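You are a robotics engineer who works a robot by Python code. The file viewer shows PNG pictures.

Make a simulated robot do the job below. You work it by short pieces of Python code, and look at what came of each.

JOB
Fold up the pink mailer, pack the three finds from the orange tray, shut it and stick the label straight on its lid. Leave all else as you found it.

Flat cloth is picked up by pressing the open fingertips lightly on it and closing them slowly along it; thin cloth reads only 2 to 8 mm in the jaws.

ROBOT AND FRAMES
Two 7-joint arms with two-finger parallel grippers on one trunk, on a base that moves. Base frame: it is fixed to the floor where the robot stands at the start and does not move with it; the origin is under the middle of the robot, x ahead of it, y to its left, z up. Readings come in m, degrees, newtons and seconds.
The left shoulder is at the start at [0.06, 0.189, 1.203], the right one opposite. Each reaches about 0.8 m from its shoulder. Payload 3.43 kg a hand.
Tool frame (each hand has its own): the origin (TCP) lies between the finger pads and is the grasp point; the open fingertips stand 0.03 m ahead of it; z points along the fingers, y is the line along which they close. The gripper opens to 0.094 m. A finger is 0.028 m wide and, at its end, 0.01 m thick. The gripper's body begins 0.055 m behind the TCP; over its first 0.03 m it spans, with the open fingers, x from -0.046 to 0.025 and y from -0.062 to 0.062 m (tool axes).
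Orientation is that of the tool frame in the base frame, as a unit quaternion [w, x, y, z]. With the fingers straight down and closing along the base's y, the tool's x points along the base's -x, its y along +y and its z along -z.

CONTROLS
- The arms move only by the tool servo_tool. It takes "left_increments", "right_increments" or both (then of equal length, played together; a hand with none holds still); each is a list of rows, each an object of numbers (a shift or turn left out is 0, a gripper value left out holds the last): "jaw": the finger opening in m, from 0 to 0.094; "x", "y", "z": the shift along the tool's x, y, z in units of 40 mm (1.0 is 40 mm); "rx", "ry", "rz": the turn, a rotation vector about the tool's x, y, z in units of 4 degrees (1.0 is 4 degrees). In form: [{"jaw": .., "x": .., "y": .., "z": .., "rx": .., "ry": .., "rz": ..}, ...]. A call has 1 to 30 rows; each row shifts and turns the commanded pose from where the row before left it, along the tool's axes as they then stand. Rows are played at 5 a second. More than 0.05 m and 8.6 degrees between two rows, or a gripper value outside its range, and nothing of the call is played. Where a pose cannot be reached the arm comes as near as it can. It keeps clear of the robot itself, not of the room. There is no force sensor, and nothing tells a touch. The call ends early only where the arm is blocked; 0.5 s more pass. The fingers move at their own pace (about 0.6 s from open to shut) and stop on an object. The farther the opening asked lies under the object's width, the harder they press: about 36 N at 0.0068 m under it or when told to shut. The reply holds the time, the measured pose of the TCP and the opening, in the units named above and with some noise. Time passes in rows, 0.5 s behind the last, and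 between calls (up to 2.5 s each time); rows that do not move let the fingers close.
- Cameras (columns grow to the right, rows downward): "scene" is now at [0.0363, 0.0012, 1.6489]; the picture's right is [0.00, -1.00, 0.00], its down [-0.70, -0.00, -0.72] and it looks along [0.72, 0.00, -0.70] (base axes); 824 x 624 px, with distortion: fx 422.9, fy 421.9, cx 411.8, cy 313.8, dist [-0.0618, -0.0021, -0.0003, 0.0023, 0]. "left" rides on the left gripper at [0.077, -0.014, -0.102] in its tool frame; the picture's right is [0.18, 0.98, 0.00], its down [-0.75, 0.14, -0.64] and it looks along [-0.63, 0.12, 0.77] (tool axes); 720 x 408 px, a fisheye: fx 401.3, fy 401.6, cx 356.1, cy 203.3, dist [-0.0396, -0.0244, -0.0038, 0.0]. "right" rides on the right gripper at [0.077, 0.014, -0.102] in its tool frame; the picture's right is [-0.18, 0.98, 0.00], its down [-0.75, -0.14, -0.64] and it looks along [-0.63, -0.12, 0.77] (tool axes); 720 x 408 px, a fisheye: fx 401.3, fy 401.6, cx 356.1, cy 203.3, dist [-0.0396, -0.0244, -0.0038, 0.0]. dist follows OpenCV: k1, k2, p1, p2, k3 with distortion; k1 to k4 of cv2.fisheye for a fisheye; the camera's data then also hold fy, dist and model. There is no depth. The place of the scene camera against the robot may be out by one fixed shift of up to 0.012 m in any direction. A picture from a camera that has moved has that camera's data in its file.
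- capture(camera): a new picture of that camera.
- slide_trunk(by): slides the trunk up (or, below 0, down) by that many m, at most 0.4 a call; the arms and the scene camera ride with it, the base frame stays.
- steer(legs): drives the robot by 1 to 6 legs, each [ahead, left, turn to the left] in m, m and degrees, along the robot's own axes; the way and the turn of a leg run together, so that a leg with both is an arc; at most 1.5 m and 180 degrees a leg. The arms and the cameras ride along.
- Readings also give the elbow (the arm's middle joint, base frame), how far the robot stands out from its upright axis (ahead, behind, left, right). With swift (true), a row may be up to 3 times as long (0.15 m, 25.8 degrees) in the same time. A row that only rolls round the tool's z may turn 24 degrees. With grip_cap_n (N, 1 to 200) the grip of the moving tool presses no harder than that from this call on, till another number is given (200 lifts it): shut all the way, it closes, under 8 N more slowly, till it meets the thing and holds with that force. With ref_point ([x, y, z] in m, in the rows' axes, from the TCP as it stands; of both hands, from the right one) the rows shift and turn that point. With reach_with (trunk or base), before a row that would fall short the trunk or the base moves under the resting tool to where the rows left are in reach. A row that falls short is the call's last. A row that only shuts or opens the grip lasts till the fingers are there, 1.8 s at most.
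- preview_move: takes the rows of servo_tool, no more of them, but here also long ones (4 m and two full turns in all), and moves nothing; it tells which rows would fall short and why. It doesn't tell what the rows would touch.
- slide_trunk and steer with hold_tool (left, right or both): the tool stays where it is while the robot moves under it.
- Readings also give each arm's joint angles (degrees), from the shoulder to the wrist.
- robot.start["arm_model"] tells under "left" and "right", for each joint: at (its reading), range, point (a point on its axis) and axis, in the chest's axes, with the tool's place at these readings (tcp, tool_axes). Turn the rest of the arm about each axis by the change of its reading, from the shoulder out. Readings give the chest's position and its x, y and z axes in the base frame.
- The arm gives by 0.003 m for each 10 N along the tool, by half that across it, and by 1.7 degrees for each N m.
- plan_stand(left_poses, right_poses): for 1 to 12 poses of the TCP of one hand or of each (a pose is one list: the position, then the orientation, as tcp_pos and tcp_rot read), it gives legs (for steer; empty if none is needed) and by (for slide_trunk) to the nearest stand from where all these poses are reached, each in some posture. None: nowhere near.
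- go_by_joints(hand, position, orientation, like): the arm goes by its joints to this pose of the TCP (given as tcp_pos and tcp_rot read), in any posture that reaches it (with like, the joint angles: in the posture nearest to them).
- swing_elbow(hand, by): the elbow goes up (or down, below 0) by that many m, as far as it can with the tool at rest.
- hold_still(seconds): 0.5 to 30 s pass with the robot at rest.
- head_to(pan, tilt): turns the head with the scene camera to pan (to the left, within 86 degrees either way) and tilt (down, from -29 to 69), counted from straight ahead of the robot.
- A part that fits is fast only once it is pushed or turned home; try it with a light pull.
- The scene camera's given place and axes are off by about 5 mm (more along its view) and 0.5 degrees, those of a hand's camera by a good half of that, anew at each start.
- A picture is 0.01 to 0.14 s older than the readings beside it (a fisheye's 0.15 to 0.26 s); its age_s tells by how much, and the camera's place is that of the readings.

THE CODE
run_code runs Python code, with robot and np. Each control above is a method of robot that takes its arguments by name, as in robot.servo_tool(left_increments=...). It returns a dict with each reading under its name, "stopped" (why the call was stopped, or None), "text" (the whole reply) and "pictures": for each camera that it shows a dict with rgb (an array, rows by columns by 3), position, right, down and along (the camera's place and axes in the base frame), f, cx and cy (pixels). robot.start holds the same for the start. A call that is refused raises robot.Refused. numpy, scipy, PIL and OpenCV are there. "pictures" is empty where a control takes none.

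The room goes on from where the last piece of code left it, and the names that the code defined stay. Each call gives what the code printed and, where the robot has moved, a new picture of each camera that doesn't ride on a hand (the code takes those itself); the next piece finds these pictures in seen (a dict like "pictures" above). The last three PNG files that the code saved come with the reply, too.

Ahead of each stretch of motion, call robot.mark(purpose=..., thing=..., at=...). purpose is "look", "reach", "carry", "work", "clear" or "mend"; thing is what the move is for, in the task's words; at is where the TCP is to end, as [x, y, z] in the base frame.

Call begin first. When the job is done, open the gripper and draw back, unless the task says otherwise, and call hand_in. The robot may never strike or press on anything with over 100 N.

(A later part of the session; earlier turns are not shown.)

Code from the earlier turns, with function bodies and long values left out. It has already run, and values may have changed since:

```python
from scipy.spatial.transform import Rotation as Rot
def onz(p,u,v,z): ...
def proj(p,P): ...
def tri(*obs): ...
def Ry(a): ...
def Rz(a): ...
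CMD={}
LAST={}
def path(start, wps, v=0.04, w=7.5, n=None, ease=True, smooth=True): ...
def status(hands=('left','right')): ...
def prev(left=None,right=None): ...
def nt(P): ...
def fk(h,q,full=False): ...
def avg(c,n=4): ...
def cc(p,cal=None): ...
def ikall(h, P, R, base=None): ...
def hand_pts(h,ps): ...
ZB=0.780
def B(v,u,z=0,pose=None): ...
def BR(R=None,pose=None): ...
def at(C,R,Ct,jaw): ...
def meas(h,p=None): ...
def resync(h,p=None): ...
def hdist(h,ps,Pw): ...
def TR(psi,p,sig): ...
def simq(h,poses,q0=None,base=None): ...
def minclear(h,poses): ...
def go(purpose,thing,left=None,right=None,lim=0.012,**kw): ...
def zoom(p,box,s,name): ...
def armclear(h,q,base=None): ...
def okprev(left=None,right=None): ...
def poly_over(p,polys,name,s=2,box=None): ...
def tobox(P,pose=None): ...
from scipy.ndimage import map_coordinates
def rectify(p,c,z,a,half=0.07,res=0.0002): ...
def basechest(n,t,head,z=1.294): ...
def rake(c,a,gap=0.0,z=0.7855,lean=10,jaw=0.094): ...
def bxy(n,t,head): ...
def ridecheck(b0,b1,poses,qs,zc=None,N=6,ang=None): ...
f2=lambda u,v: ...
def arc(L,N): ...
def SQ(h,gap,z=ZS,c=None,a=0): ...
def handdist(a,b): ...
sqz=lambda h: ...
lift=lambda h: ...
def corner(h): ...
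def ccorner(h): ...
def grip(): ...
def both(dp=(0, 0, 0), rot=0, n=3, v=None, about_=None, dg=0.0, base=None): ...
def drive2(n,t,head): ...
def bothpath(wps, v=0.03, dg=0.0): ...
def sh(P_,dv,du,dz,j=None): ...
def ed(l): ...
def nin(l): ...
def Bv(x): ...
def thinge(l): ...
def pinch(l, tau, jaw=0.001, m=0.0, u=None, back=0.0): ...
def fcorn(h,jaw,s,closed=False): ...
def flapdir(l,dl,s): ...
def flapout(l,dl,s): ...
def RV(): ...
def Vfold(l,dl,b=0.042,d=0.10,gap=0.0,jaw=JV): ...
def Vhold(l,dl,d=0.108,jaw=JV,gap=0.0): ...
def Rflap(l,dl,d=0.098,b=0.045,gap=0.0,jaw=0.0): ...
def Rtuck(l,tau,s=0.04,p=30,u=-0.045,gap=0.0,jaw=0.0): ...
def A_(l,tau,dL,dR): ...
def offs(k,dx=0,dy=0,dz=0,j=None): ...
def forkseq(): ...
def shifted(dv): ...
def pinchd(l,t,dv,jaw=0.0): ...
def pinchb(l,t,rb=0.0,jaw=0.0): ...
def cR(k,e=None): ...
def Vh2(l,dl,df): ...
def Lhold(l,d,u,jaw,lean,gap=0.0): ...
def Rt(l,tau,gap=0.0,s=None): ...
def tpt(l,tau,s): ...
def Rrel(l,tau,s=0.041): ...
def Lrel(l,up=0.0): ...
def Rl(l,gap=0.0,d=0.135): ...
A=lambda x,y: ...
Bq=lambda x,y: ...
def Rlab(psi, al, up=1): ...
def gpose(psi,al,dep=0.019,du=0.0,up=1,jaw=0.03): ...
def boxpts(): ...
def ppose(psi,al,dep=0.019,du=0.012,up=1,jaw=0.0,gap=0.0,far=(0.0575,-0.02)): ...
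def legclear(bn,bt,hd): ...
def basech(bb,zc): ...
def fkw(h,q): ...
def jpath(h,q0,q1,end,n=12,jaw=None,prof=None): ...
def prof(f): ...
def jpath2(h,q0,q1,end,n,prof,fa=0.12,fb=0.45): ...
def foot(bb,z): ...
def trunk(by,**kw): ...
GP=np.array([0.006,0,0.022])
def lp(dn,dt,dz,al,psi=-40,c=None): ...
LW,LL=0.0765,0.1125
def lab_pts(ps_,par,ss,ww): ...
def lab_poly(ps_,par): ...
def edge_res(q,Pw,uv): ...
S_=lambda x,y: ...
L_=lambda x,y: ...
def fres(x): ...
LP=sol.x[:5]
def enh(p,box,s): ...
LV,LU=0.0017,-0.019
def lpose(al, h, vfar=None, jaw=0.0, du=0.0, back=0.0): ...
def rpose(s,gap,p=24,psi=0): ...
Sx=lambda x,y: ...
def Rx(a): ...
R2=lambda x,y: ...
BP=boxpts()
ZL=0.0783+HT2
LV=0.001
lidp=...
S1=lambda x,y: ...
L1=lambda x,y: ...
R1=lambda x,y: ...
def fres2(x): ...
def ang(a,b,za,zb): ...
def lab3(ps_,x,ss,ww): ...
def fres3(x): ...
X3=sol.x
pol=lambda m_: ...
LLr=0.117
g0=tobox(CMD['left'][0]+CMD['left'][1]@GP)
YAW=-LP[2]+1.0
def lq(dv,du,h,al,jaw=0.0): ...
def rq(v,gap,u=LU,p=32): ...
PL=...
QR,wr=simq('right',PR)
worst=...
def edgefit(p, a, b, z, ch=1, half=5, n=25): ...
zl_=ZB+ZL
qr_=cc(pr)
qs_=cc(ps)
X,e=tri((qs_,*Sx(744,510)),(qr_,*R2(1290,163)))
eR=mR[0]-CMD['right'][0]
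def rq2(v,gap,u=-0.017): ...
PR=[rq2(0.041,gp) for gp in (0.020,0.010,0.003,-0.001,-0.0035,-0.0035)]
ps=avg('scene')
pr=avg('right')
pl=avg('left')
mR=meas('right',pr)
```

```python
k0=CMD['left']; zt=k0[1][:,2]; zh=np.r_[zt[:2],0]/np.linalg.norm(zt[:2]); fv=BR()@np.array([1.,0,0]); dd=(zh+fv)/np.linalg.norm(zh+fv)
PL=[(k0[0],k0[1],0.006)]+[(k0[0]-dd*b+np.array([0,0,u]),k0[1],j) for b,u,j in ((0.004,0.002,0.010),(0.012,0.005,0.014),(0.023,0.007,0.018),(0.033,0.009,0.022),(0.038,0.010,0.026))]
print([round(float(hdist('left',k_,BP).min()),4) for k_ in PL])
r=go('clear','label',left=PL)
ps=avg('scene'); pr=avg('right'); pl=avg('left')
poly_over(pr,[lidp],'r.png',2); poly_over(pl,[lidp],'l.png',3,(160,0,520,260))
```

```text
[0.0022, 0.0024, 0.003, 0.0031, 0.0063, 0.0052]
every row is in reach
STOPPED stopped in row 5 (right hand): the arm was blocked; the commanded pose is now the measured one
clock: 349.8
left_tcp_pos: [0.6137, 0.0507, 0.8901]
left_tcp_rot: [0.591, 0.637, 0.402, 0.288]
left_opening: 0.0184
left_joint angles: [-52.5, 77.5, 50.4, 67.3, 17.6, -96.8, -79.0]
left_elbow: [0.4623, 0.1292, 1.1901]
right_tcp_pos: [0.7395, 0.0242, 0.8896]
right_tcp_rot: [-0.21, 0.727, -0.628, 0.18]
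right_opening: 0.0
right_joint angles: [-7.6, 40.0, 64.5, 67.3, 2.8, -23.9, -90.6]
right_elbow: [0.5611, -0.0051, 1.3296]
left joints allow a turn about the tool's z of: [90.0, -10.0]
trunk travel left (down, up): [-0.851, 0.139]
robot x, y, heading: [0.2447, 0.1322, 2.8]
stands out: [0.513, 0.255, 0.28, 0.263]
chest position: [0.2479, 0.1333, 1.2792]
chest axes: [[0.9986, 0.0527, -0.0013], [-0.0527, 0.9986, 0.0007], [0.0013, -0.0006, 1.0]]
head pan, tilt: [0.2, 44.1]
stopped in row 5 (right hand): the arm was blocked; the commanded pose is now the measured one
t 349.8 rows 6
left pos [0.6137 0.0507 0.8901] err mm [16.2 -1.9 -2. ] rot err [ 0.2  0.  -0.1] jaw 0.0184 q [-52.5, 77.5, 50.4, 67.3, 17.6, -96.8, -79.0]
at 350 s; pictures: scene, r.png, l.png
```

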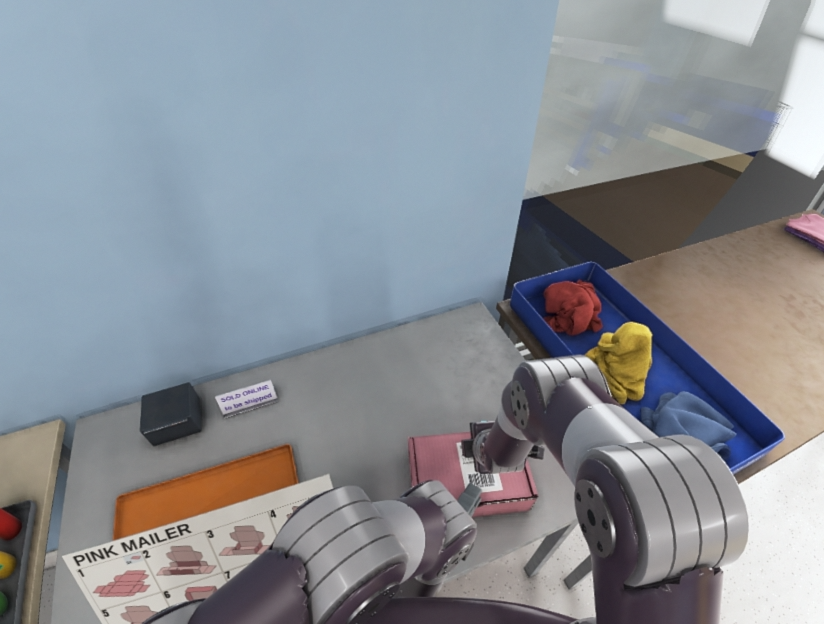

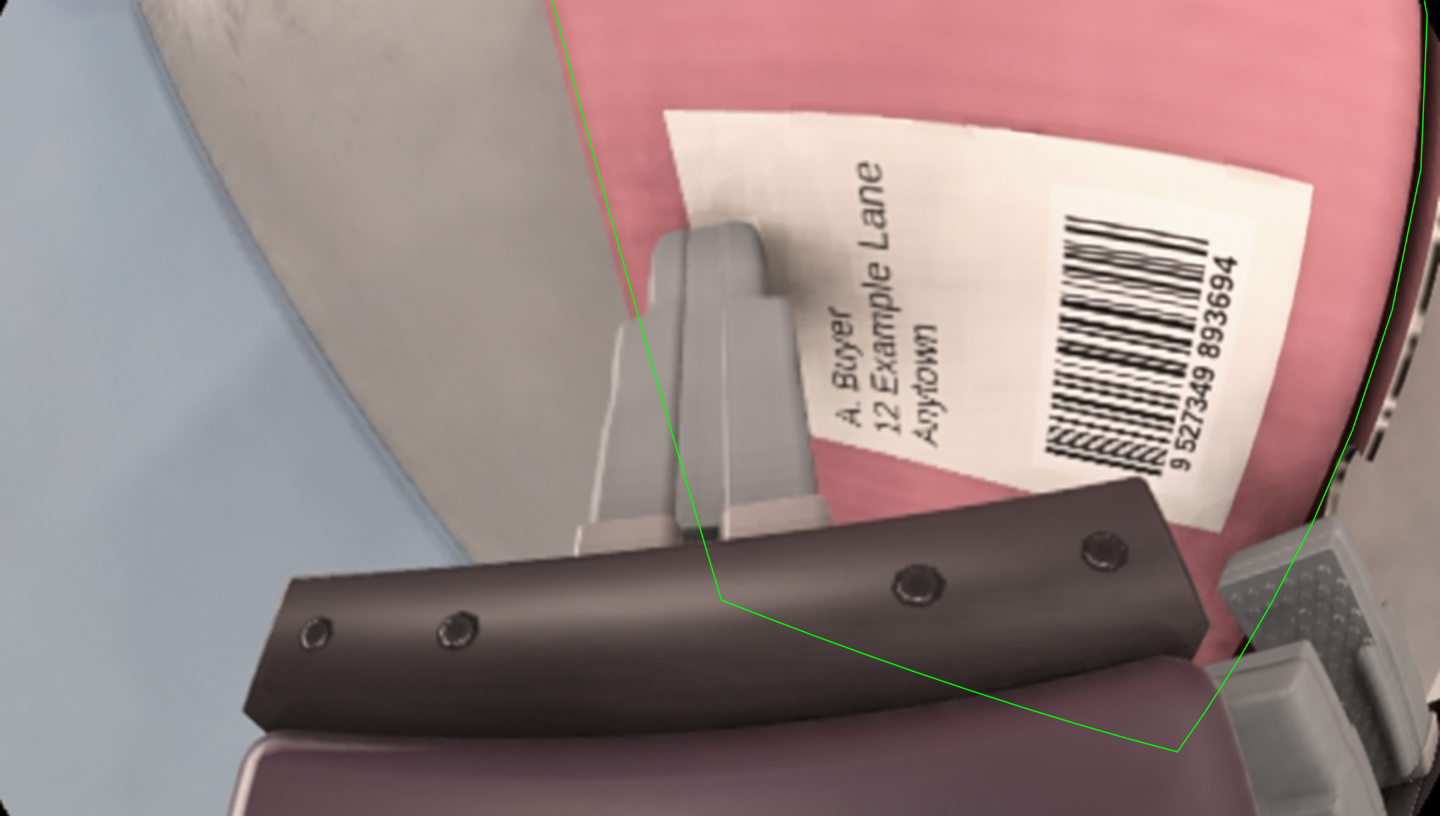

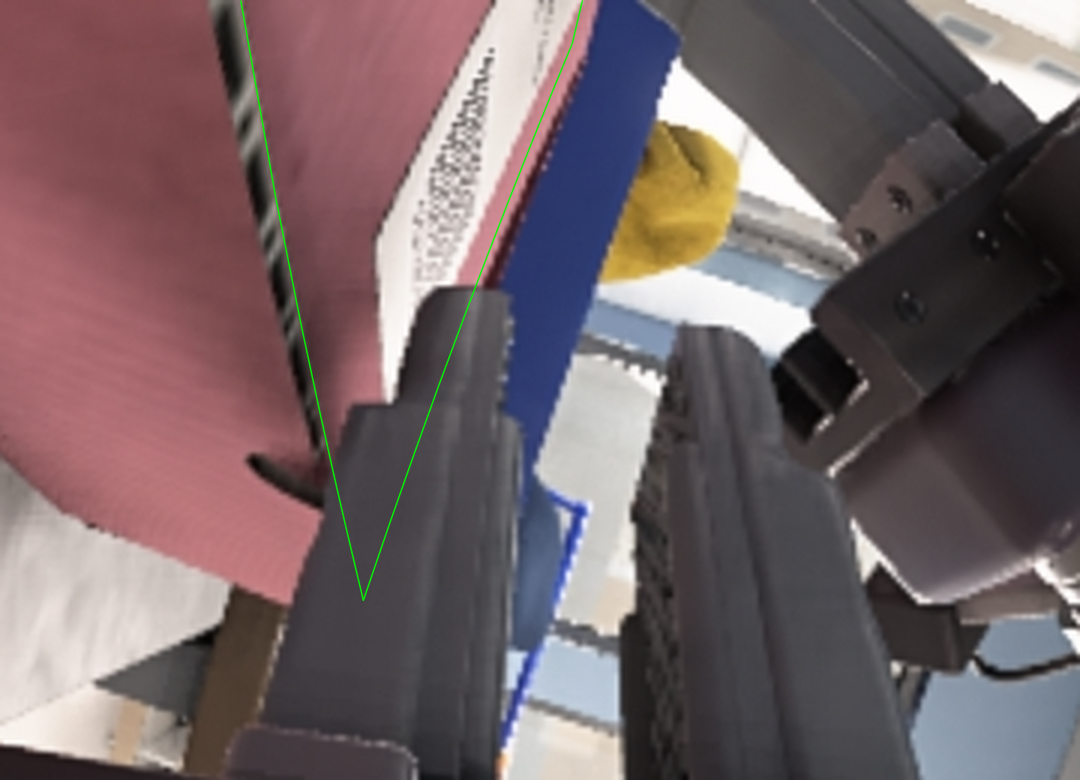

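```python
for h in ('left','right'): resync(h)
CMD['left'][2]=0.018; CMD['right'][2]=0.0
mR=meas('right'); tipR=tobox(mR[0]+mR[1]@np.array([0,0.009,0.03]))-[0,0,ZL]; print('right tip',np.round(tipR,4),'left',np.round(tobox(CMD['left'][0]),3))
eR=mR[0]-CMD['right'][0]
k0=CMD['left']
park=(B(-0.115,0.085,0.215),BR(Rlab(-42,30)),0.07)
PL=path(k0,[(k0[0]-dd*0.018+np.array([0,0,0.03]),BR(Rlab(-40,14)),0.03),park],v=0.03,w=5)
N=len(PL); print(N)
PR=path(CMD['right'],[rq2(0.038,0.010),rq2(0.020,0.016),rq2(0.001,0.010)],n=N)+[rq2(0.001,gp) for gp in (0.003,-0.001,-0.003,-0.003)]
Q,wst=simq('left',PL); print(wst)
for k_,kr,q_ in zip(PL,PR,Q):
    print(np.round(nt(k_[0]),3),np.round(q_).astype(int),'stand',round(armclear('left',q_)['sheet'],3),round(min(minclear('left',[k_]).values()),3),'box',round(float(hdist('left',k_,BP).min()),3),'R-L',round(float(hdist('right',kr,hand_pts('left',k_)[0]).min()),3),np.round(tobox(kr[0]+kr[1]@np.array([0,0.009,0.03]))-[0,0,ZL],4))
print('near press vs park',round(float(hdist('right',rq2(-0.038,0),hand_pts('left',park)[0]).min()),3),round(float(hdist('left',park,hand_pts('right',rq2(-0.038,0))[0]).min()),3))
print(okprev(left=PL,right=PR+[rq2(-0.02,0.012),rq2(-0.038,0.0)]))
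```

```text
right tip [ 0.0409 -0.0181  0.001 ] left [-0.088  0.027  0.11 ]
6
0.0015569962970551987
[ 0.573 -0.203  0.903] [-53  74  52  71  18 -97 -77] stand 0.08 0.056 box 0.016 R-L 0.019 [ 0.0396 -0.0172  0.0063]
[ 0.565 -0.195  0.925] [-54  66  55  78  18 -97 -74] stand 0.091 0.048 box 0.032 R-L 0.011 [ 0.0341 -0.0166  0.0121]
[ 0.562 -0.184  0.946] [-53  59  57  86  15 -96 -71] stand 0.097 0.043 box 0.048 R-L 0.005 [ 0.0238 -0.0168  0.0151]
[ 0.562 -0.17   0.967] [-50  52  59  93  11 -96 -69] stand 0.097 0.04 box 0.065 R-L 0.001 [ 0.0143 -0.0168  0.015 ]
[ 0.567 -0.152  0.986] [-44  45  59 101   4 -95 -69] stand 0.093 0.04 box 0.08 R-L 0.022 [ 0.0051 -0.0168  0.0118]
[ 0.57  -0.143  0.995] [-41  43  59 104   0 -94 -69] stand 0.09 0.035 box 0.087 R-L 0.031 [ 0.0009 -0.0168  0.0095]
near press vs park 0.025 0.027
False
at 350 s; pictures: scene
```

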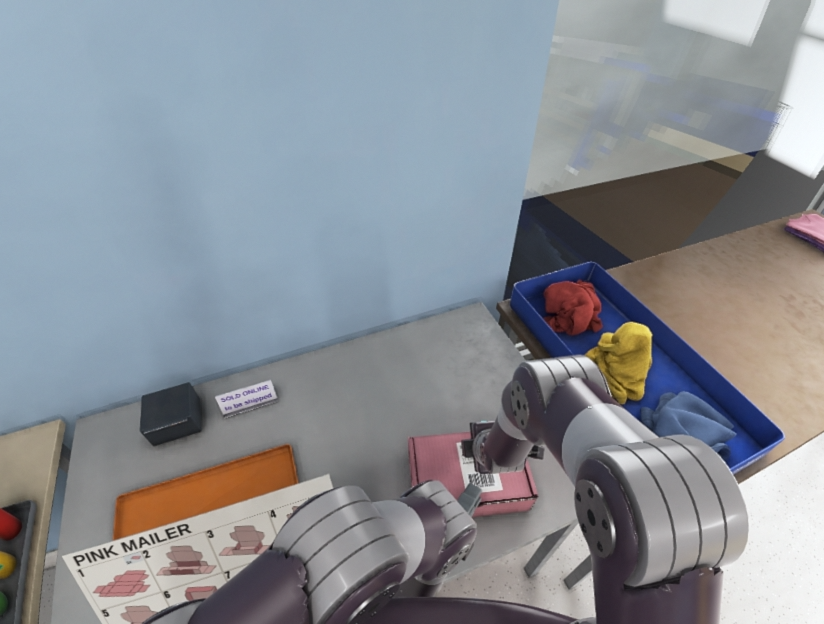

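```python
from scipy.optimize import minimize
rs=[rq2(0.041,0.008),rq2(0.001,0),rq2(-0.038,0)]; rpts=[hand_pts('right',k)[0] for k in rs]
def lcl(k_,i):
    hp=hand_pts('left',k_)[0]
    return (min(minclear('left',[k_]).values()),float(hdist('left',k_,BP[::3]).min()),min(float(hdist('right',rs[i],hp).min()),float(hdist('left',k_,rpts[i]).min())))
def mk(x,j): return (B(*x[:3]),BR(Rz(x[3])@Ry(x[4])@Rlab(0,0))@Rz(x[5]),j)
def bestq(k_):
    sols=[s for s in ikall('left',k_[0],k_[1]) if s[0][5]<-12 and 40<s[0][2]<80]
    return max(sols,key=lambda s:s[1]) if sols else None
print('now',np.round(lcl(CMD['left'],0),3))
rng=np.random.default_rng(0); out=[]
for i in range(1500):
    x=np.array([rng.uniform(-0.17,0.03),rng.uniform(0.07,0.22),rng.uniform(0.17,0.32),rng.uniform(-55,-10),rng.uniform(20,55),rng.uniform(-60,60)])
    k_=mk(x,0.07); c_=lcl(k_,2)
    if min(c_[0],c_[2])<0.055 or c_[1]<0.07: continue
    bq=bestq(k_)
    if bq is None or bq[1]<10: continue
    P_=path(CMD['left'],[k_],n=7); w=min(min(lcl(p_,0)[0],lcl(p_,0)[2]+0.012) for p_ in P_)
    cost=np.linalg.norm(k_[0]-CMD['left'][0])+0.002*np.degrees(Rot.from_matrix(k_[1]@CMD['left'][1].T).magnitude())
    out.append((round(w,3),round(cost,3),np.round(x,3).tolist(),np.round(c_,3).tolist(),np.round(bq[0]).astype(int).tolist(),round(armclear('left',bq[0])['sheet'],3)))
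out.sort(key=lambda o:-o[0]+0.1*o[1]); print(len(out))
for o in out[:10]: print(o)
```

```text
now [0.058 0.004 0.013]
255
(0.021, np.float64(0.205), [-0.151, 0.116, 0.2, -30.463, 34.784, -16.944], [0.073, 0.098, 0.061], [-59, 37, 60, 110, 28, -79, -58], 0.129)
(0.021, np.float64(0.21), [-0.152, 0.119, 0.224, -32.908, 31.24, -8.142], [0.078, 0.112, 0.057], [-58, 35, 60, 115, 26, -85, -67], 0.135)
(0.022, np.float64(0.235), [-0.161, 0.137, 0.222, -22.765, 34.062, -1.428], [0.1, 0.12, 0.075], [-67, 32, 60, 115, 40, -76, -67], 0.148)
(0.021, np.float64(0.226), [-0.148, 0.133, 0.23, -32.499, 28.725, -20.852], [0.074, 0.116, 0.075], [-55, 32, 66, 112, 24, -88, -55], 0.128)
(0.021, np.float64(0.231), [-0.15, 0.137, 0.216, -10.341, 23.096, 3.312], [0.094, 0.104, 0.07], [-75, 45, 54, 108, 62, -78, -68], 0.15)
(0.023, np.float64(0.261), [-0.169, 0.148, 0.226, -15.259, 31.696, 19.521], [0.081, 0.13, 0.069], [-75, 33, 60, 114, 54, -72, -84], 0.162)
(0.021, np.float64(0.242), [-0.154, 0.158, 0.171, -22.073, 32.9, -28.461], [0.068, 0.088, 0.098], [-62, 48, 60, 107, 37, -84, -37], 0.112)
(0.021, np.float64(0.244), [-0.15, 0.134, 0.231, -13.944, 22.736, -19.87], [0.109, 0.115, 0.075], [-74, 38, 60, 107, 59, -79, -47], 0.153)
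(0.019, np.float64(0.224), [-0.127, 0.142, 0.212, -15.295, 22.038, 17.751], [0.072, 0.088, 0.067], [-65, 44, 60, 104, 50, -85, -85], 0.121)
(0.019, np.float64(0.224), [-0.134, 0.146, 0.219, -19.837, 22.473, -13.915], [0.075, 0.099, 0.09], [-64, 39, 66, 105, 44, -88, -54], 0.123)
at 350 s; pictures: none, as the robot has not moved
```

```python
park=mk([-0.148,0.125,0.215,-32,32,-15],0.07)
via=mk([-0.118,0.062,0.135,-37,16,-9],0.025)
PL=path(CMD['left'],[via,park],v=0.028,w=5); N=len(PL); print(N)
PR=[rq2(0.041,0.005),rq2(0.040,0.011)]+path(rq2(0.040,0.011),[rq2(0.024,0.016),rq2(0.001,0.010)],n=N-2)+[rq2(0.001,gp) for gp in (0.003,-0.0005,-0.002,-0.002)]
Q,wst=simq('left',PL); print(wst); worst=9
for k_,kr,q_ in zip(PL,PR,Q):
    a1=min(float(hdist('right',kr,hand_pts('left',k_)[0]).min()),float(hdist('left',k_,hand_pts('right',kr)[0]).min())); a2=min(minclear('left',[k_]).values()); worst=min(worst,a1,a2)
    print(np.round(nt(k_[0]),3),np.round(q_).astype(int),'stand',round(armclear('left',q_)['sheet'],3),round(a2,3),'box',round(float(hdist('left',k_,BP).min()),3),'R-L',round(a1,3))
ok=okprev(left=PL,right=PR+[rq2(-0.02,0.012),rq2(-0.038,0.0)]); print(ok)
if not ok: prev(left=PL,right=PR+[rq2(-0.02,0.012),rq2(-0.038,0.0)])
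if ok and worst>0.018:
    r=go('work','label',left=PL,right=PR)
    ps=avg('scene'); pr=avg('right'); pl=avg('left'); mR=meas('right',pr)
    print('right tip',np.round(tobox(mR[0]+mR[1]@np.array([0,0.009,0.03]))-[0,0,ZL],4),LAST['chest position'])
    poly_over(pr,[lidp],'r.png',2); poly_over(pl,[lidp],'l.png',2)
```

```text
7
0.08524678389708792
[ 0.574 -0.195  0.896] [-53  74  52  71  19 -97 -77] stand 0.077 0.048 box 0.011 R-L 0.012
[ 0.564 -0.173  0.909] [-56  68  56  78  23 -96 -73] stand 0.084 0.029 box 0.021 R-L 0.025
[ 0.558 -0.154  0.924] [-57  61  58  86  25 -94 -69] stand 0.09 0.035 box 0.037 R-L 0.03
[ 0.553 -0.136  0.941] [-58  55  60  93  26 -92 -66] stand 0.098 0.033 box 0.055 R-L 0.032
[ 0.55  -0.119  0.961] [-58  48  61 101  27 -90 -63] stand 0.11 0.047 box 0.074 R-L 0.046
[ 0.549 -0.103  0.984] [-57  40  60 110  26 -87 -61] stand 0.121 0.064 box 0.095 R-L 0.065
[ 0.55  -0.096  0.995] [-57  37  60 114  25 -85 -60] stand 0.127 0.071 box 0.105 R-L 0.069
False
left hand would fall short: row 4, 5, 6, 7 (row 4: the arm would meet the robot's body; short by 0.026 m and 5.0 degrees; the last pose is in reach with the trunk moved by -0.15 m; with reach_with the robot looks for a place from which the rows are in reach)
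at 350 s; pictures: scene
```

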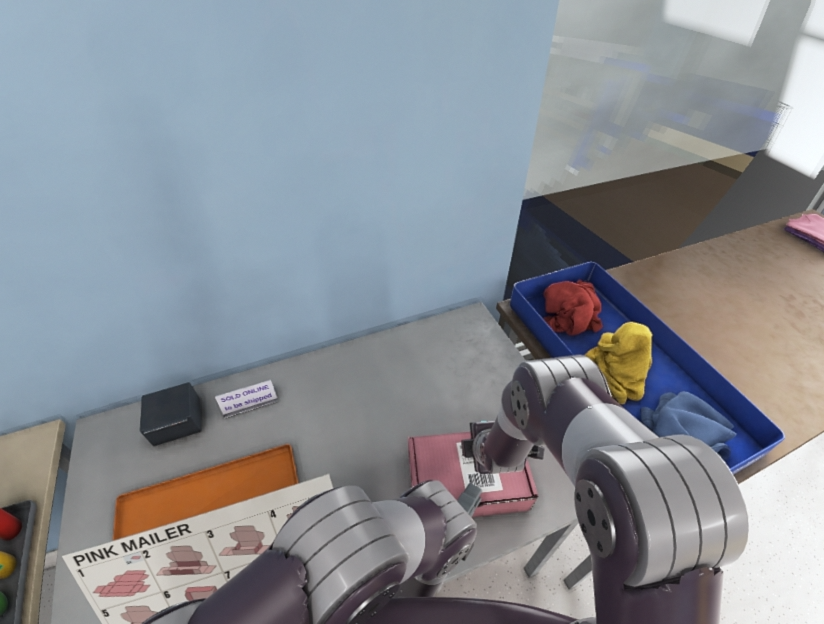

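```python
cxy=np.array(LAST['chest position']); Ac=np.array(LAST['chest axes']).T
def wrel(k_): return (k_[0]-0.205*k_[1][:,2]-cxy)@Ac
print('now',np.round(wrel(CMD['left']),3),[np.round(wrel(k_),3).tolist() for k_ in PL[1:5]])
x_now=np.r_[tobox(CMD['left'][0]),-39,8,-6]
print(np.round(Rot.from_matrix(mk(x_now,0)[1]@CMD['left'][1].T).as_rotvec(degrees=True),1))
def score(y,show=False):
    v_,p_=mk(y[:6]*sc,0.02),mk(y[6:]*sc,0.06); P_=path(CMD['left'],[v_,p_],n=9,ease=False); pen=0
    for i,k_ in enumerate(P_):
        c_=lcl(k_,0); w=wrel(k_); f=(i+1)/9
        pen+=max(0,0.035-c_[0])**2+max(0,min(0.04,0.004+0.06*f)-c_[1])**2+max(0,min(0.035,0.016+0.06*f)-c_[2])**2+max(0,0.205+0.25*max(0,w[2]+0.36)-w[0])**2*(1 if w[2]<-0.1 else 1)
        if show: print(np.round(tobox(k_[0]),3),np.round(c_,3),np.round(w,3))
    c_=lcl(p_,2); pen+=max(0,0.05-c_[0])**2+max(0,0.08-c_[1])**2+max(0,0.055-c_[2])**2
    if show: print('end',np.round(c_,3))
    ln=np.linalg.norm(v_[0]-CMD['left'][0])+np.linalg.norm(p_[0]-v_[0]); an=np.degrees(Rot.from_matrix(v_[1]@CMD['left'][1].T).magnitude()+Rot.from_matrix(p_[1]@v_[1].T).magnitude())
    return pen*1e4+ln+0.002*an
sc=np.array([0.01,0.01,0.01,3,3,3]); best=None
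for y0 in (np.r_[-0.09,0.07,0.16,-35,18,-25,-0.03,0.13,0.27,-35,35,-45],np.r_[-0.08,0.07,0.15,-25,15,-10,-0.02,0.15,0.22,-15,25,-20]):
    s_=minimize(score,y0/np.r_[sc,sc],method='Powell',options=dict(maxfev=900,xtol=0.05,ftol=1e-3))
    print(round(s_.fun,3),np.round(s_.x*np.r_[sc,sc],3)); score(s_.x,True)
    if best is None or s_.fun<best.fun: best=s_
```

```text
now [ 0.195  0.014 -0.361] [[0.167, 0.03, -0.32], [0.155, 0.039, -0.291], [0.146, 0.048, -0.26], [0.14, 0.057, -0.227]]
[ 0.6 -0.   1.1]
3.228 [  0.045   0.1     0.161 -21.068  20.102 -19.625   0.079  -0.157   0.588 -73.001 159.085 -20.395]
[-0.046  0.052  0.121] [0.049 0.01  0.008] [ 0.226  0.027 -0.341]
[-0.006  0.076  0.133] [0.039 0.017 0.03 ] [ 0.258  0.039 -0.318]
[0.027 0.094 0.147] [0.034 0.034 0.039] [ 0.286  0.044 -0.294]
[0.045 0.1   0.161] [0.038 0.05  0.035] [ 0.302  0.036 -0.267]
[0.053 0.099 0.177] [0.041 0.063 0.037] [ 0.319  0.032 -0.229]
[0.06  0.098 0.193] [0.048 0.077 0.039] [ 0.337  0.026 -0.192]
[0.066 0.096 0.21 ] [0.062 0.093 0.035] [ 0.356  0.017 -0.157]
[0.072 0.094 0.228] [0.084 0.11  0.034] [ 0.376  0.007 -0.122]
[0.078 0.091 0.246] [0.118 0.128 0.038] [ 0.398 -0.007 -0.089]
[0.082 0.087 0.266] [0.152 0.146 0.043] [ 0.419 -0.023 -0.058]
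[0.087 0.081 0.285] [0.177 0.166 0.046] [ 0.441 -0.041 -0.029]
[0.09  0.074 0.306] [0.198 0.188 0.054] [ 0.463 -0.062 -0.002]
[0.093 0.066 0.328] [0.224 0.211 0.067] [ 0.485 -0.085  0.023]
[0.095 0.056 0.35 ] [0.247 0.236 0.082] [ 0.505 -0.111  0.045]
[0.096 0.043 0.373] [0.261 0.261 0.1  ] [ 0.525 -0.14   0.066]
[0.097 0.029 0.397] [0.28  0.282 0.119] [ 0.544 -0.17   0.084]
[0.097 0.011 0.421] [0.303 0.302 0.135] [ 0.561 -0.203  0.099]
[ 0.096 -0.009  0.447] [0.33  0.325 0.145] [ 0.576 -0.238  0.113]
[ 0.094 -0.032  0.473] [0.362 0.348 0.161] [ 0.589 -0.276  0.125]
[ 0.092 -0.058  0.5  ] [0.375 0.373 0.184] [ 0.6   -0.315  0.136]
[ 0.088 -0.087  0.529] [0.382 0.4   0.203] [ 0.608 -0.357  0.146]
[ 0.084 -0.12   0.558] [0.391 0.428 0.22 ] [ 0.614 -0.401  0.154]
[ 0.079 -0.157  0.588] [0.404 0.459 0.245] [ 0.616 -0.447  0.163]
end [0.404 0.459 0.305]
2.656 [  0.016   0.09    0.138 -20.006  16.801 -10.908   0.322   0.11    0.244 -13.95   18.981  -7.991]
[-0.051  0.055  0.119] [0.044 0.012 0.008] [ 0.217  0.023 -0.341]
[-0.014  0.079  0.129] [0.036 0.014 0.033] [ 0.245  0.026 -0.319]
[0.025 0.092 0.141] [0.039 0.029 0.034] [ 0.278  0.023 -0.299]
[0.064 0.1   0.153] [0.043 0.042 0.043] [ 0.316  0.032 -0.285]
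[0.104 0.108 0.166] [0.035 0.057 0.051] [ 0.355  0.04  -0.271]
[0.145 0.113 0.18 ] [0.042 0.072 0.059] [ 0.395  0.046 -0.256]
[0.188 0.116 0.194] [0.067 0.097 0.069] [ 0.436  0.051 -0.241]
[0.231 0.117 0.21 ] [0.1   0.127 0.082] [ 0.48   0.053 -0.224]
[0.276 0.116 0.226] [0.142 0.158 0.104] [ 0.524  0.052 -0.206]
[0.322 0.11  0.244] [0.148 0.196 0.116] [ 0.57   0.049 -0.188]
end [0.148 0.196 0.16 ]
at 350 s; pictures: none, as the robot has not moved
```

```python
def rq3(v,gap,u,psi,p,sig=90):
    R=TR(psi,p,sig); d=R.T@np.array([0,0,-1.]); ct=np.array([0.014*np.sign(d[0]) if abs(d[0])>0.03 else 0,0.009,0.03]); c2=np.array([0,0.009,0.03])
    k=at(B(v,u,ZL+gap+(ct-c2)@d),R,c2,0.0); return (k[0]-eR,k[1],k[2])
for xl in ([-0.112,0.072,0.135,-36,14,-10],[-0.105,0.080,0.140,-33,14,-16],[-0.10,0.085,0.145,-28,14,-16]):
    kp=mk(xl,0.03); PL=path(CMD['left'],[kp],v=0.02,w=5)
    print(xl,'wrist',np.round(wrel(kp),3),'stand/box',[np.round(lcl(k_,0),3).tolist() for k_ in PL],okprev(left=PL))
    for u,psi,p,sig in ((-0.017,0,32,90),(-0.026,0,32,90),(-0.026,0,22,90),(-0.022,25,30,115)):
        o=[]
        for v in (0.001,-0.038):
            kr=rq3(v,0,u,psi,p,sig); o.append(round(min(float(hdist('right',kr,hand_pts('left',kp)[0]).min()),float(hdist('left',kp,hand_pts('right',kr)[0]).min())),3)); o.append(np.round(simq('right',path(CMD['right'],[kr]))[0][-1][4:]).tolist())
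        print('   ',u,psi,p,o)
```

```text
[-0.112, 0.072, 0.135, -36, 14, -10] wrist [ 0.163  0.043 -0.314] stand/box [[0.051, 0.008, 0.008], [0.034, 0.016, 0.019], [0.02, 0.021, 0.023], [0.018, 0.024, 0.028]] True
    -0.017 0 32 [0.014, [3.0, -30.0, -90.0], 0.014, [3.0, -36.0, -90.0]]
    -0.026 0 32 [0.023, [2.0, -30.0, -90.0], 0.023, [1.0, -36.0, -90.0]]
    -0.026 0 22 [0.026, [2.0, -14.0, -91.0], 0.023, [2.0, -20.0, -90.0]]
    -0.022 25 30 [0.051, [-36.0, -27.0, -85.0], 0.036, [-31.0, -31.0, -92.0]]
[-0.105, 0.08, 0.14, -33, 14, -16] wrist [ 0.164  0.042 -0.309] stand/box [[0.053, 0.008, 0.007], [0.039, 0.015, 0.015], [0.026, 0.02, 0.014], [0.019, 0.025, 0.023], [0.02, 0.027, 0.029]] True
    -0.017 0 32 [0.022, [3.0, -30.0, -90.0], 0.025, [3.0, -36.0, -90.0]]
    -0.026 0 32 [0.031, [2.0, -30.0, -90.0], 0.034, [1.0, -36.0, -90.0]]
    -0.026 0 22 [0.035, [2.0, -14.0, -91.0], 0.034, [2.0, -20.0, -90.0]]
    -0.022 25 30 [0.057, [-36.0, -27.0, -85.0], 0.043, [-31.0, -31.0, -92.0]]
[-0.1, 0.085, 0.145, -28, 14, -16] wrist [ 0.161  0.032 -0.304] stand/box [[0.053, 0.008, 0.006], [0.039, 0.016, 0.015], [0.026, 0.023, 0.012], [0.025, 0.029, 0.026], [0.029, 0.032, 0.033]] True
    -0.017 0 32 [0.027, [3.0, -30.0, -90.0], 0.032, [3.0, -36.0, -90.0]]
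    -0.026 0 32 [0.036, [2.0, -30.0, -90.0], 0.041, [1.0, -36.0, -90.0]]
    -0.026 0 22 [0.039, [2.0, -14.0, -91.0], 0.041, [2.0, -20.0, -90.0]]
    -0.022 25 30 [0.061, [-36.0, -27.0, -85.0], 0.047, [-31.0, -31.0, -92.0]]
at 350 s; pictures: scene
```

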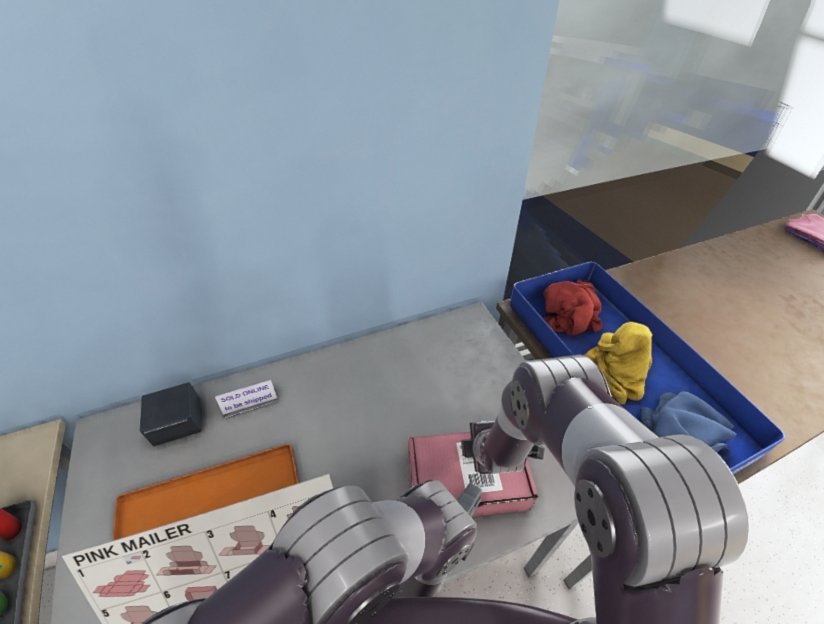

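```python
kp=mk([-0.117,0.066,0.134,-33,15,-10],0.018)
PL=path(CMD['left'],[mk([-0.103,0.042,0.114,-38,9,-7],0.018),kp],v=0.016,w=4); N=len(PL); print(N)
RP=lambda v,gap:rq3(v,gap,-0.020,25,30,115)
PR=[rq2(0.041,0.005)]+path(rq2(0.041,0.005),[rq3(0.034,0.014,-0.018,6,31,96),RP(0.001,0.010)],n=N)+[RP(0.001,gp) for gp in (0.003,-0.0005,-0.002,-0.002)]
worst=9
for i,kr in enumerate(PR):
    k_=PL[min(i,N-1)]
    a1=min(float(hdist('right',kr,hand_pts('left',k_)[0]).min()),float(hdist('left',k_,hand_pts('right',kr)[0]).min())); a2=min(minclear('left',[k_]).values()); worst=min(worst,a1,a2-0.01)
    print(np.round(tobox(k_[0]),3),'stand',round(a2,3),'box',round(float(hdist('left',k_,BP).min()),3),'R-L',round(a1,3),'R-box',round(float(hdist('right',kr,BP).min()),4))
ok=okprev(left=PL,right=PR+[RP(-0.02,0.012),RP(-0.038,0.0)]); print(ok)
if ok and worst>0.012:
    r=go('work','label',left=PL,right=PR)
    ps=avg('scene'); pr=avg('right'); pl=avg('left'); mR=meas('right',pr)
    print('right tip',np.round(tobox(mR[0]+mR[1]@np.array([0,0.009,0.03]))-[0,0,ZL],4),LAST['chest position'])
    poly_over(pr,[lidp],'r.png',2); poly_over(pl,[lidp],'l.png',2)
```

```text
5
[-0.094  0.032  0.111] stand 0.054 box 0.007 R-L 0.012 R-box 0.0044
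[-0.103  0.042  0.114] stand 0.041 box 0.01 R-L 0.019 R-box 0.0111
[-0.11   0.052  0.12 ] stand 0.031 box 0.015 R-L 0.025 R-box 0.0134
[-0.115  0.062  0.129] stand 0.03 box 0.024 R-L 0.036 R-box 0.0128
[-0.117  0.066  0.134] stand 0.033 box 0.029 R-L 0.046 R-box 0.011
[-0.117  0.066  0.134] stand 0.033 box 0.029 R-L 0.047 R-box 0.0095
[-0.117  0.066  0.134] stand 0.033 box 0.029 R-L 0.047 R-box 0.0026
[-0.117  0.066  0.134] stand 0.033 box 0.029 R-L 0.047 R-box -0.0004
[-0.117  0.066  0.134] stand 0.033 box 0.029 R-L 0.047 R-box -0.0017
[-0.117  0.066  0.134] stand 0.033 box 0.029 R-L 0.047 R-box -0.0017
True
at 350 s; pictures: scene
```

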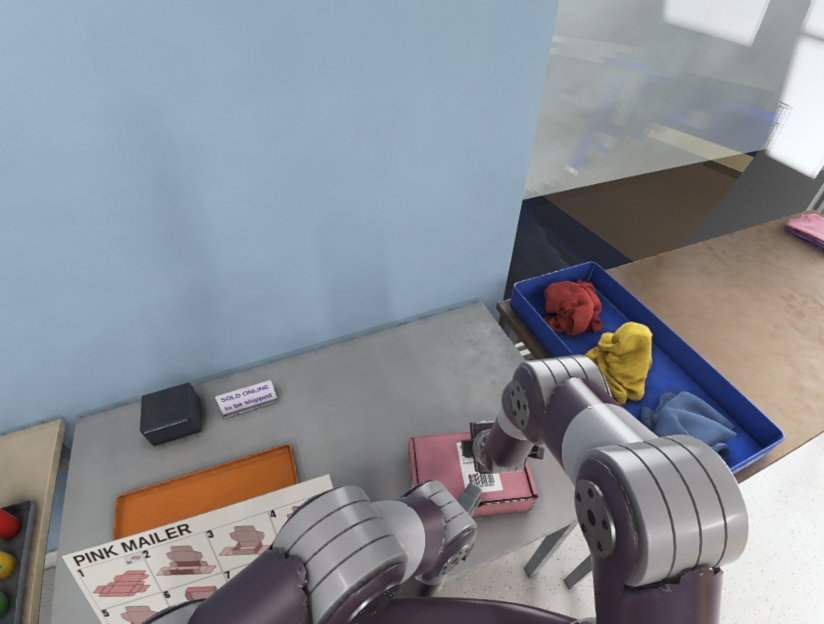

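```python
r=go('work','label',left=PL,right=PR)
ps=avg('scene'); pr=avg('right'); pl=avg('left'); mR=meas('right',pr)
print('right tip',np.round(tobox(mR[0]+mR[1]@np.array([0,0.009,0.03]))-[0,0,ZL],4),LAST['chest position'])
poly_over(pr,[lidp],'r.png',2); poly_over(pl,[lidp],'l.png',2)
```

```text
every row is in reach
STOPPED stopped in row 2 (right hand): the arm was blocked; the commanded pose is now the measured one
clock: 351.2
left_tcp_pos: [0.615, 0.0515, 0.8901]
left_tcp_rot: [0.592, 0.636, 0.403, 0.287]
left_opening: 0.0184
left_joint angles: [-52.3, 77.3, 50.5, 67.5, 17.6, -96.8, -78.9]
left_elbow: [0.4623, 0.1292, 1.1901]
right_tcp_pos: [0.7391, 0.0245, 0.8898]
right_tcp_rot: [-0.21, 0.727, -0.628, 0.18]
right_opening: 0.0
right_joint angles: [-7.7, 39.9, 64.5, 67.3, 2.9, -23.9, -90.8]
right_elbow: [0.5611, -0.0051, 1.3296]
left joints allow a turn about the tool's z of: [90.0, -10.0]
right joints allow a turn about the tool's z of: [260.0, -80.0]
trunk travel left (down, up): [-0.851, 0.139]
robot x, y, heading: [0.2447, 0.1322, 2.8]
stands out: [0.512, 0.254, 0.28, 0.263]
chest position: [0.2481, 0.1332, 1.2792]
chest axes: [[0.9986, 0.0528, -0.0015], [-0.0528, 0.9986, 0.0008], [0.0015, -0.0007, 1.0]]
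head pan, tilt: [0.2, 44.1]
stopped in row 2 (right hand): the arm was blocked; the commanded pose is now the measured one
t 351.2 rows 10
left pos [0.615  0.0515 0.8901] err mm [ 35.4 -34.  -23.9] rot err [-0.4 -8.1 -7.8] jaw 0.0184 q [-52.3, 77.3, 50.5, 67.5, 17.6, -96.8, -78.9]
right pos [0.7391 0.0245 0.8898] err mm [36.5 10.8  2.4] rot err [  0.9  -2.  -24.9] jaw 0.0 q [-7.7, 39.9, 64.5, 67.3, 2.9, -23.9, -90.8]
right tip [ 0.0405 -0.0177  0.0011] [0.2481, 0.1332, 1.2792]
at 351 s; pictures: scene, r.png, l.png
```

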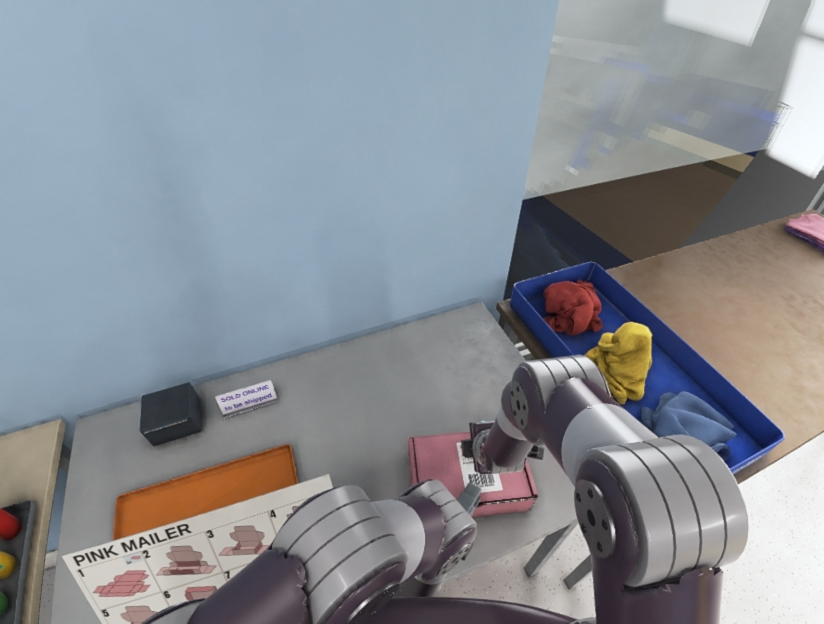

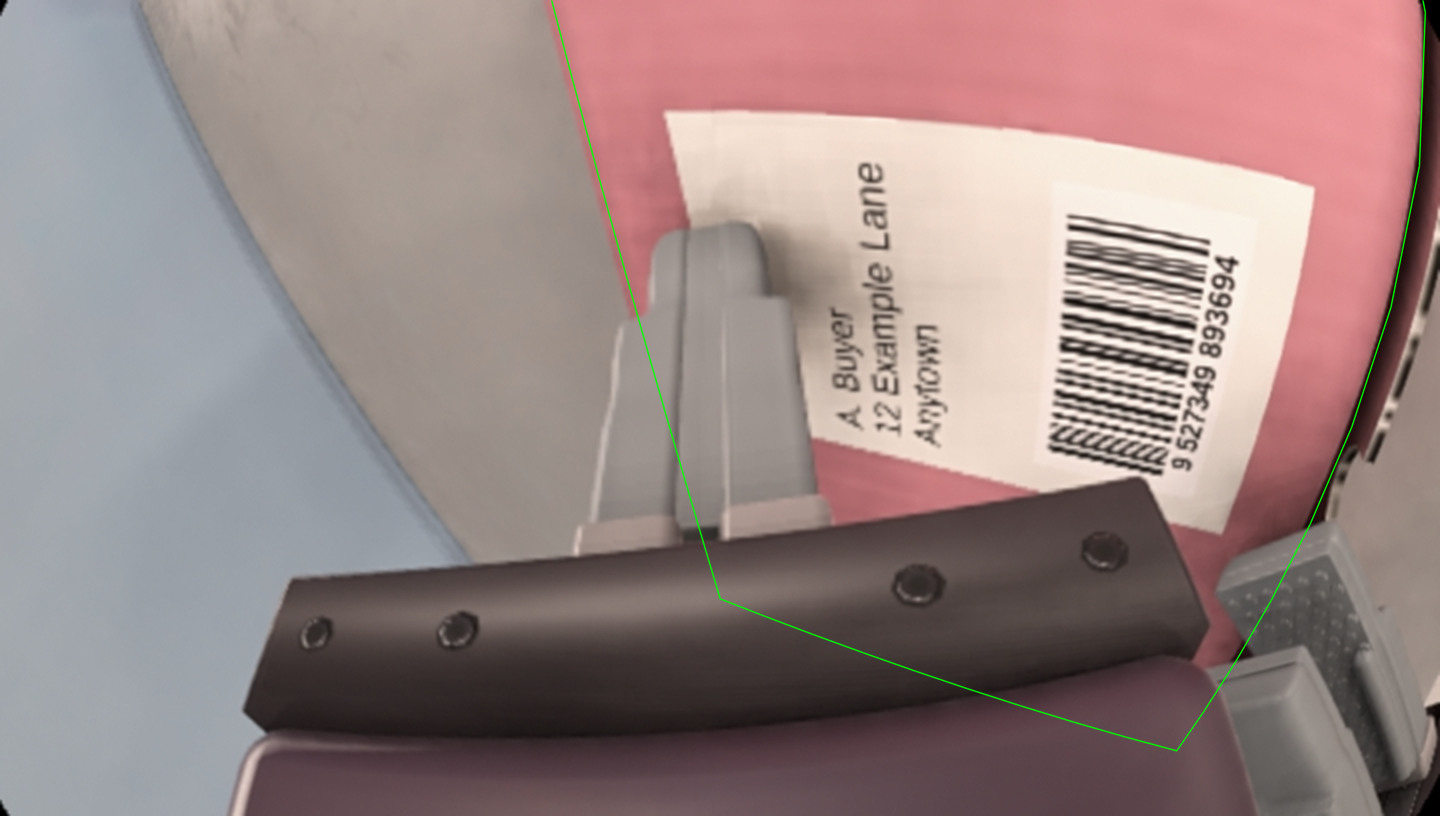

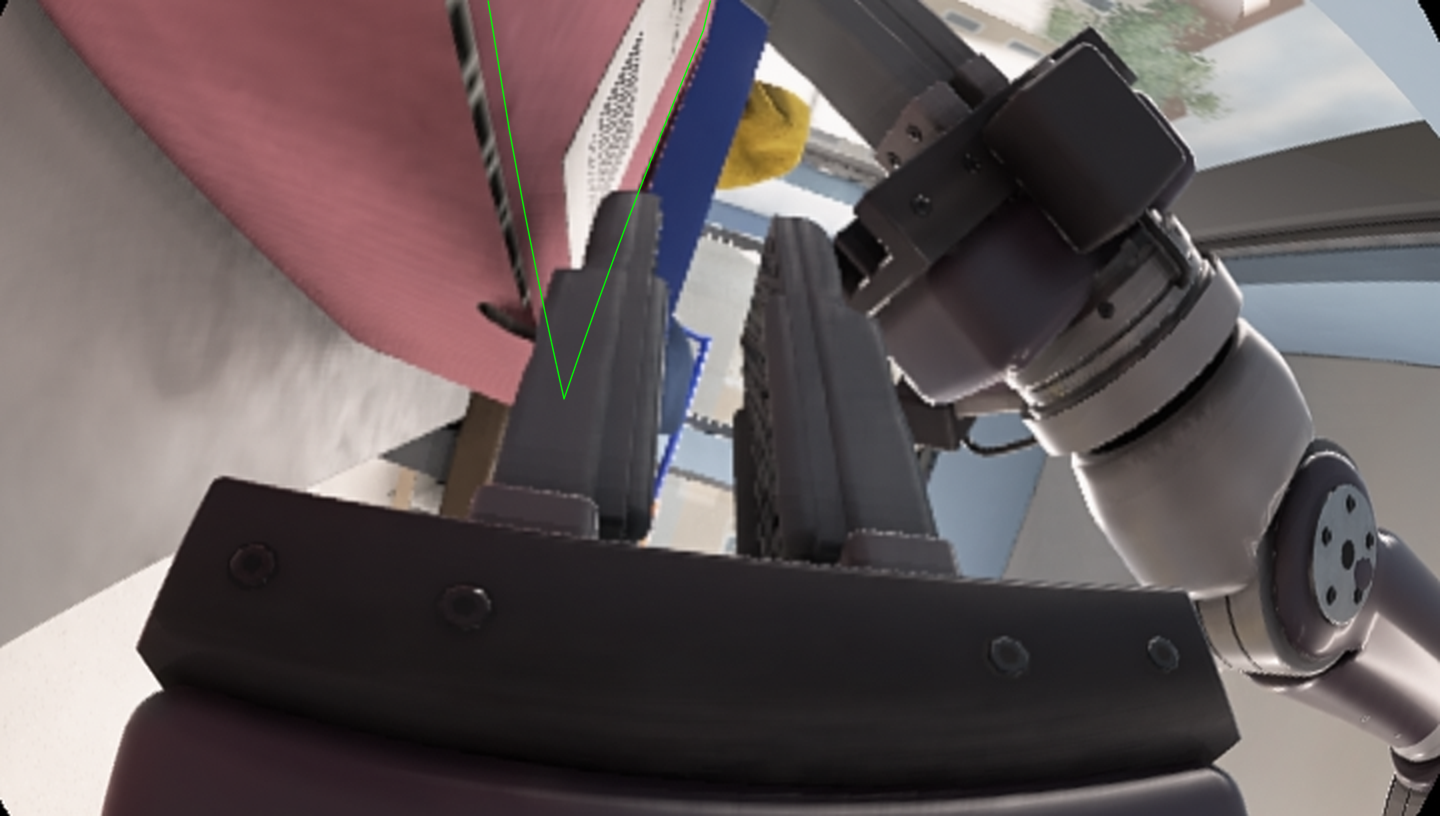

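```python
for h in ('left','right'): resync(h)
CMD['left'][2]=0.018; CMD['right'][2]=0.0
ps=avg('scene',8); pr=avg('right',6); pl=avg('left',8); mR=meas('right',pr); mL=meas('left',pl)
def gam(p,g=0.55): return dict(p,rgb=(255*(p['rgb']/255.)**g).astype(np.uint8))
def tb(m,P_): return np.array(P_)@m[1].T+m[0]
env=[tb(mR,[(-0.046,-0.062,z),(0.025,-0.062,z),(0.025,0.062,z),(-0.046,0.062,z)]) for z in (-0.055,-0.085)]
poly_over(gam(pl),env,'l.png',5,(360,0,620,220)); zoom(gam(ps),(440,410,560,530),9,'s.png')
up=tb(mL,[(x,0.0092+t_,z) for x in (-0.014,0.014) for z,t_ in ((0.03,0.0),(0.028,0.01),(0.006,0.016),(-0.03,0.018))])
print(np.round((up-mR[0])@mR[1],4))
for h in ('left','right'):
    pts=fk(h,LAST[h+'_joint angles'],True)[2]@Ac.T+cxy; print(h,np.round([nt(x) for x in pts],3).tolist())
```

```text
[[-0.0162  0.0856 -0.0601]
 [-0.0175  0.08   -0.0685]
 [-0.0316  0.0885 -0.0843]
 [-0.0546  0.1076 -0.1044]
 [-0.0378  0.0723 -0.048 ]
 [-0.039   0.0667 -0.0565]
 [-0.0531  0.0752 -0.0723]
 [-0.0761  0.0944 -0.0924]]
left [[0.403, 0.174, 1.18], [0.403, 0.174, 1.28], [0.447, 0.025, 1.315], [0.476, -0.075, 1.19], [0.479, -0.085, 1.097], [0.466, -0.038, 0.92], [0.505, -0.096, 0.91]]
right [[0.266, -0.178, 1.179], [0.266, -0.178, 1.279], [0.365, -0.202, 1.401], [0.506, -0.236, 1.328], [0.551, -0.247, 1.248], [0.577, -0.254, 1.066], [0.613, -0.264, 1.007]]
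at 351 s; pictures: l.png, s.png
```

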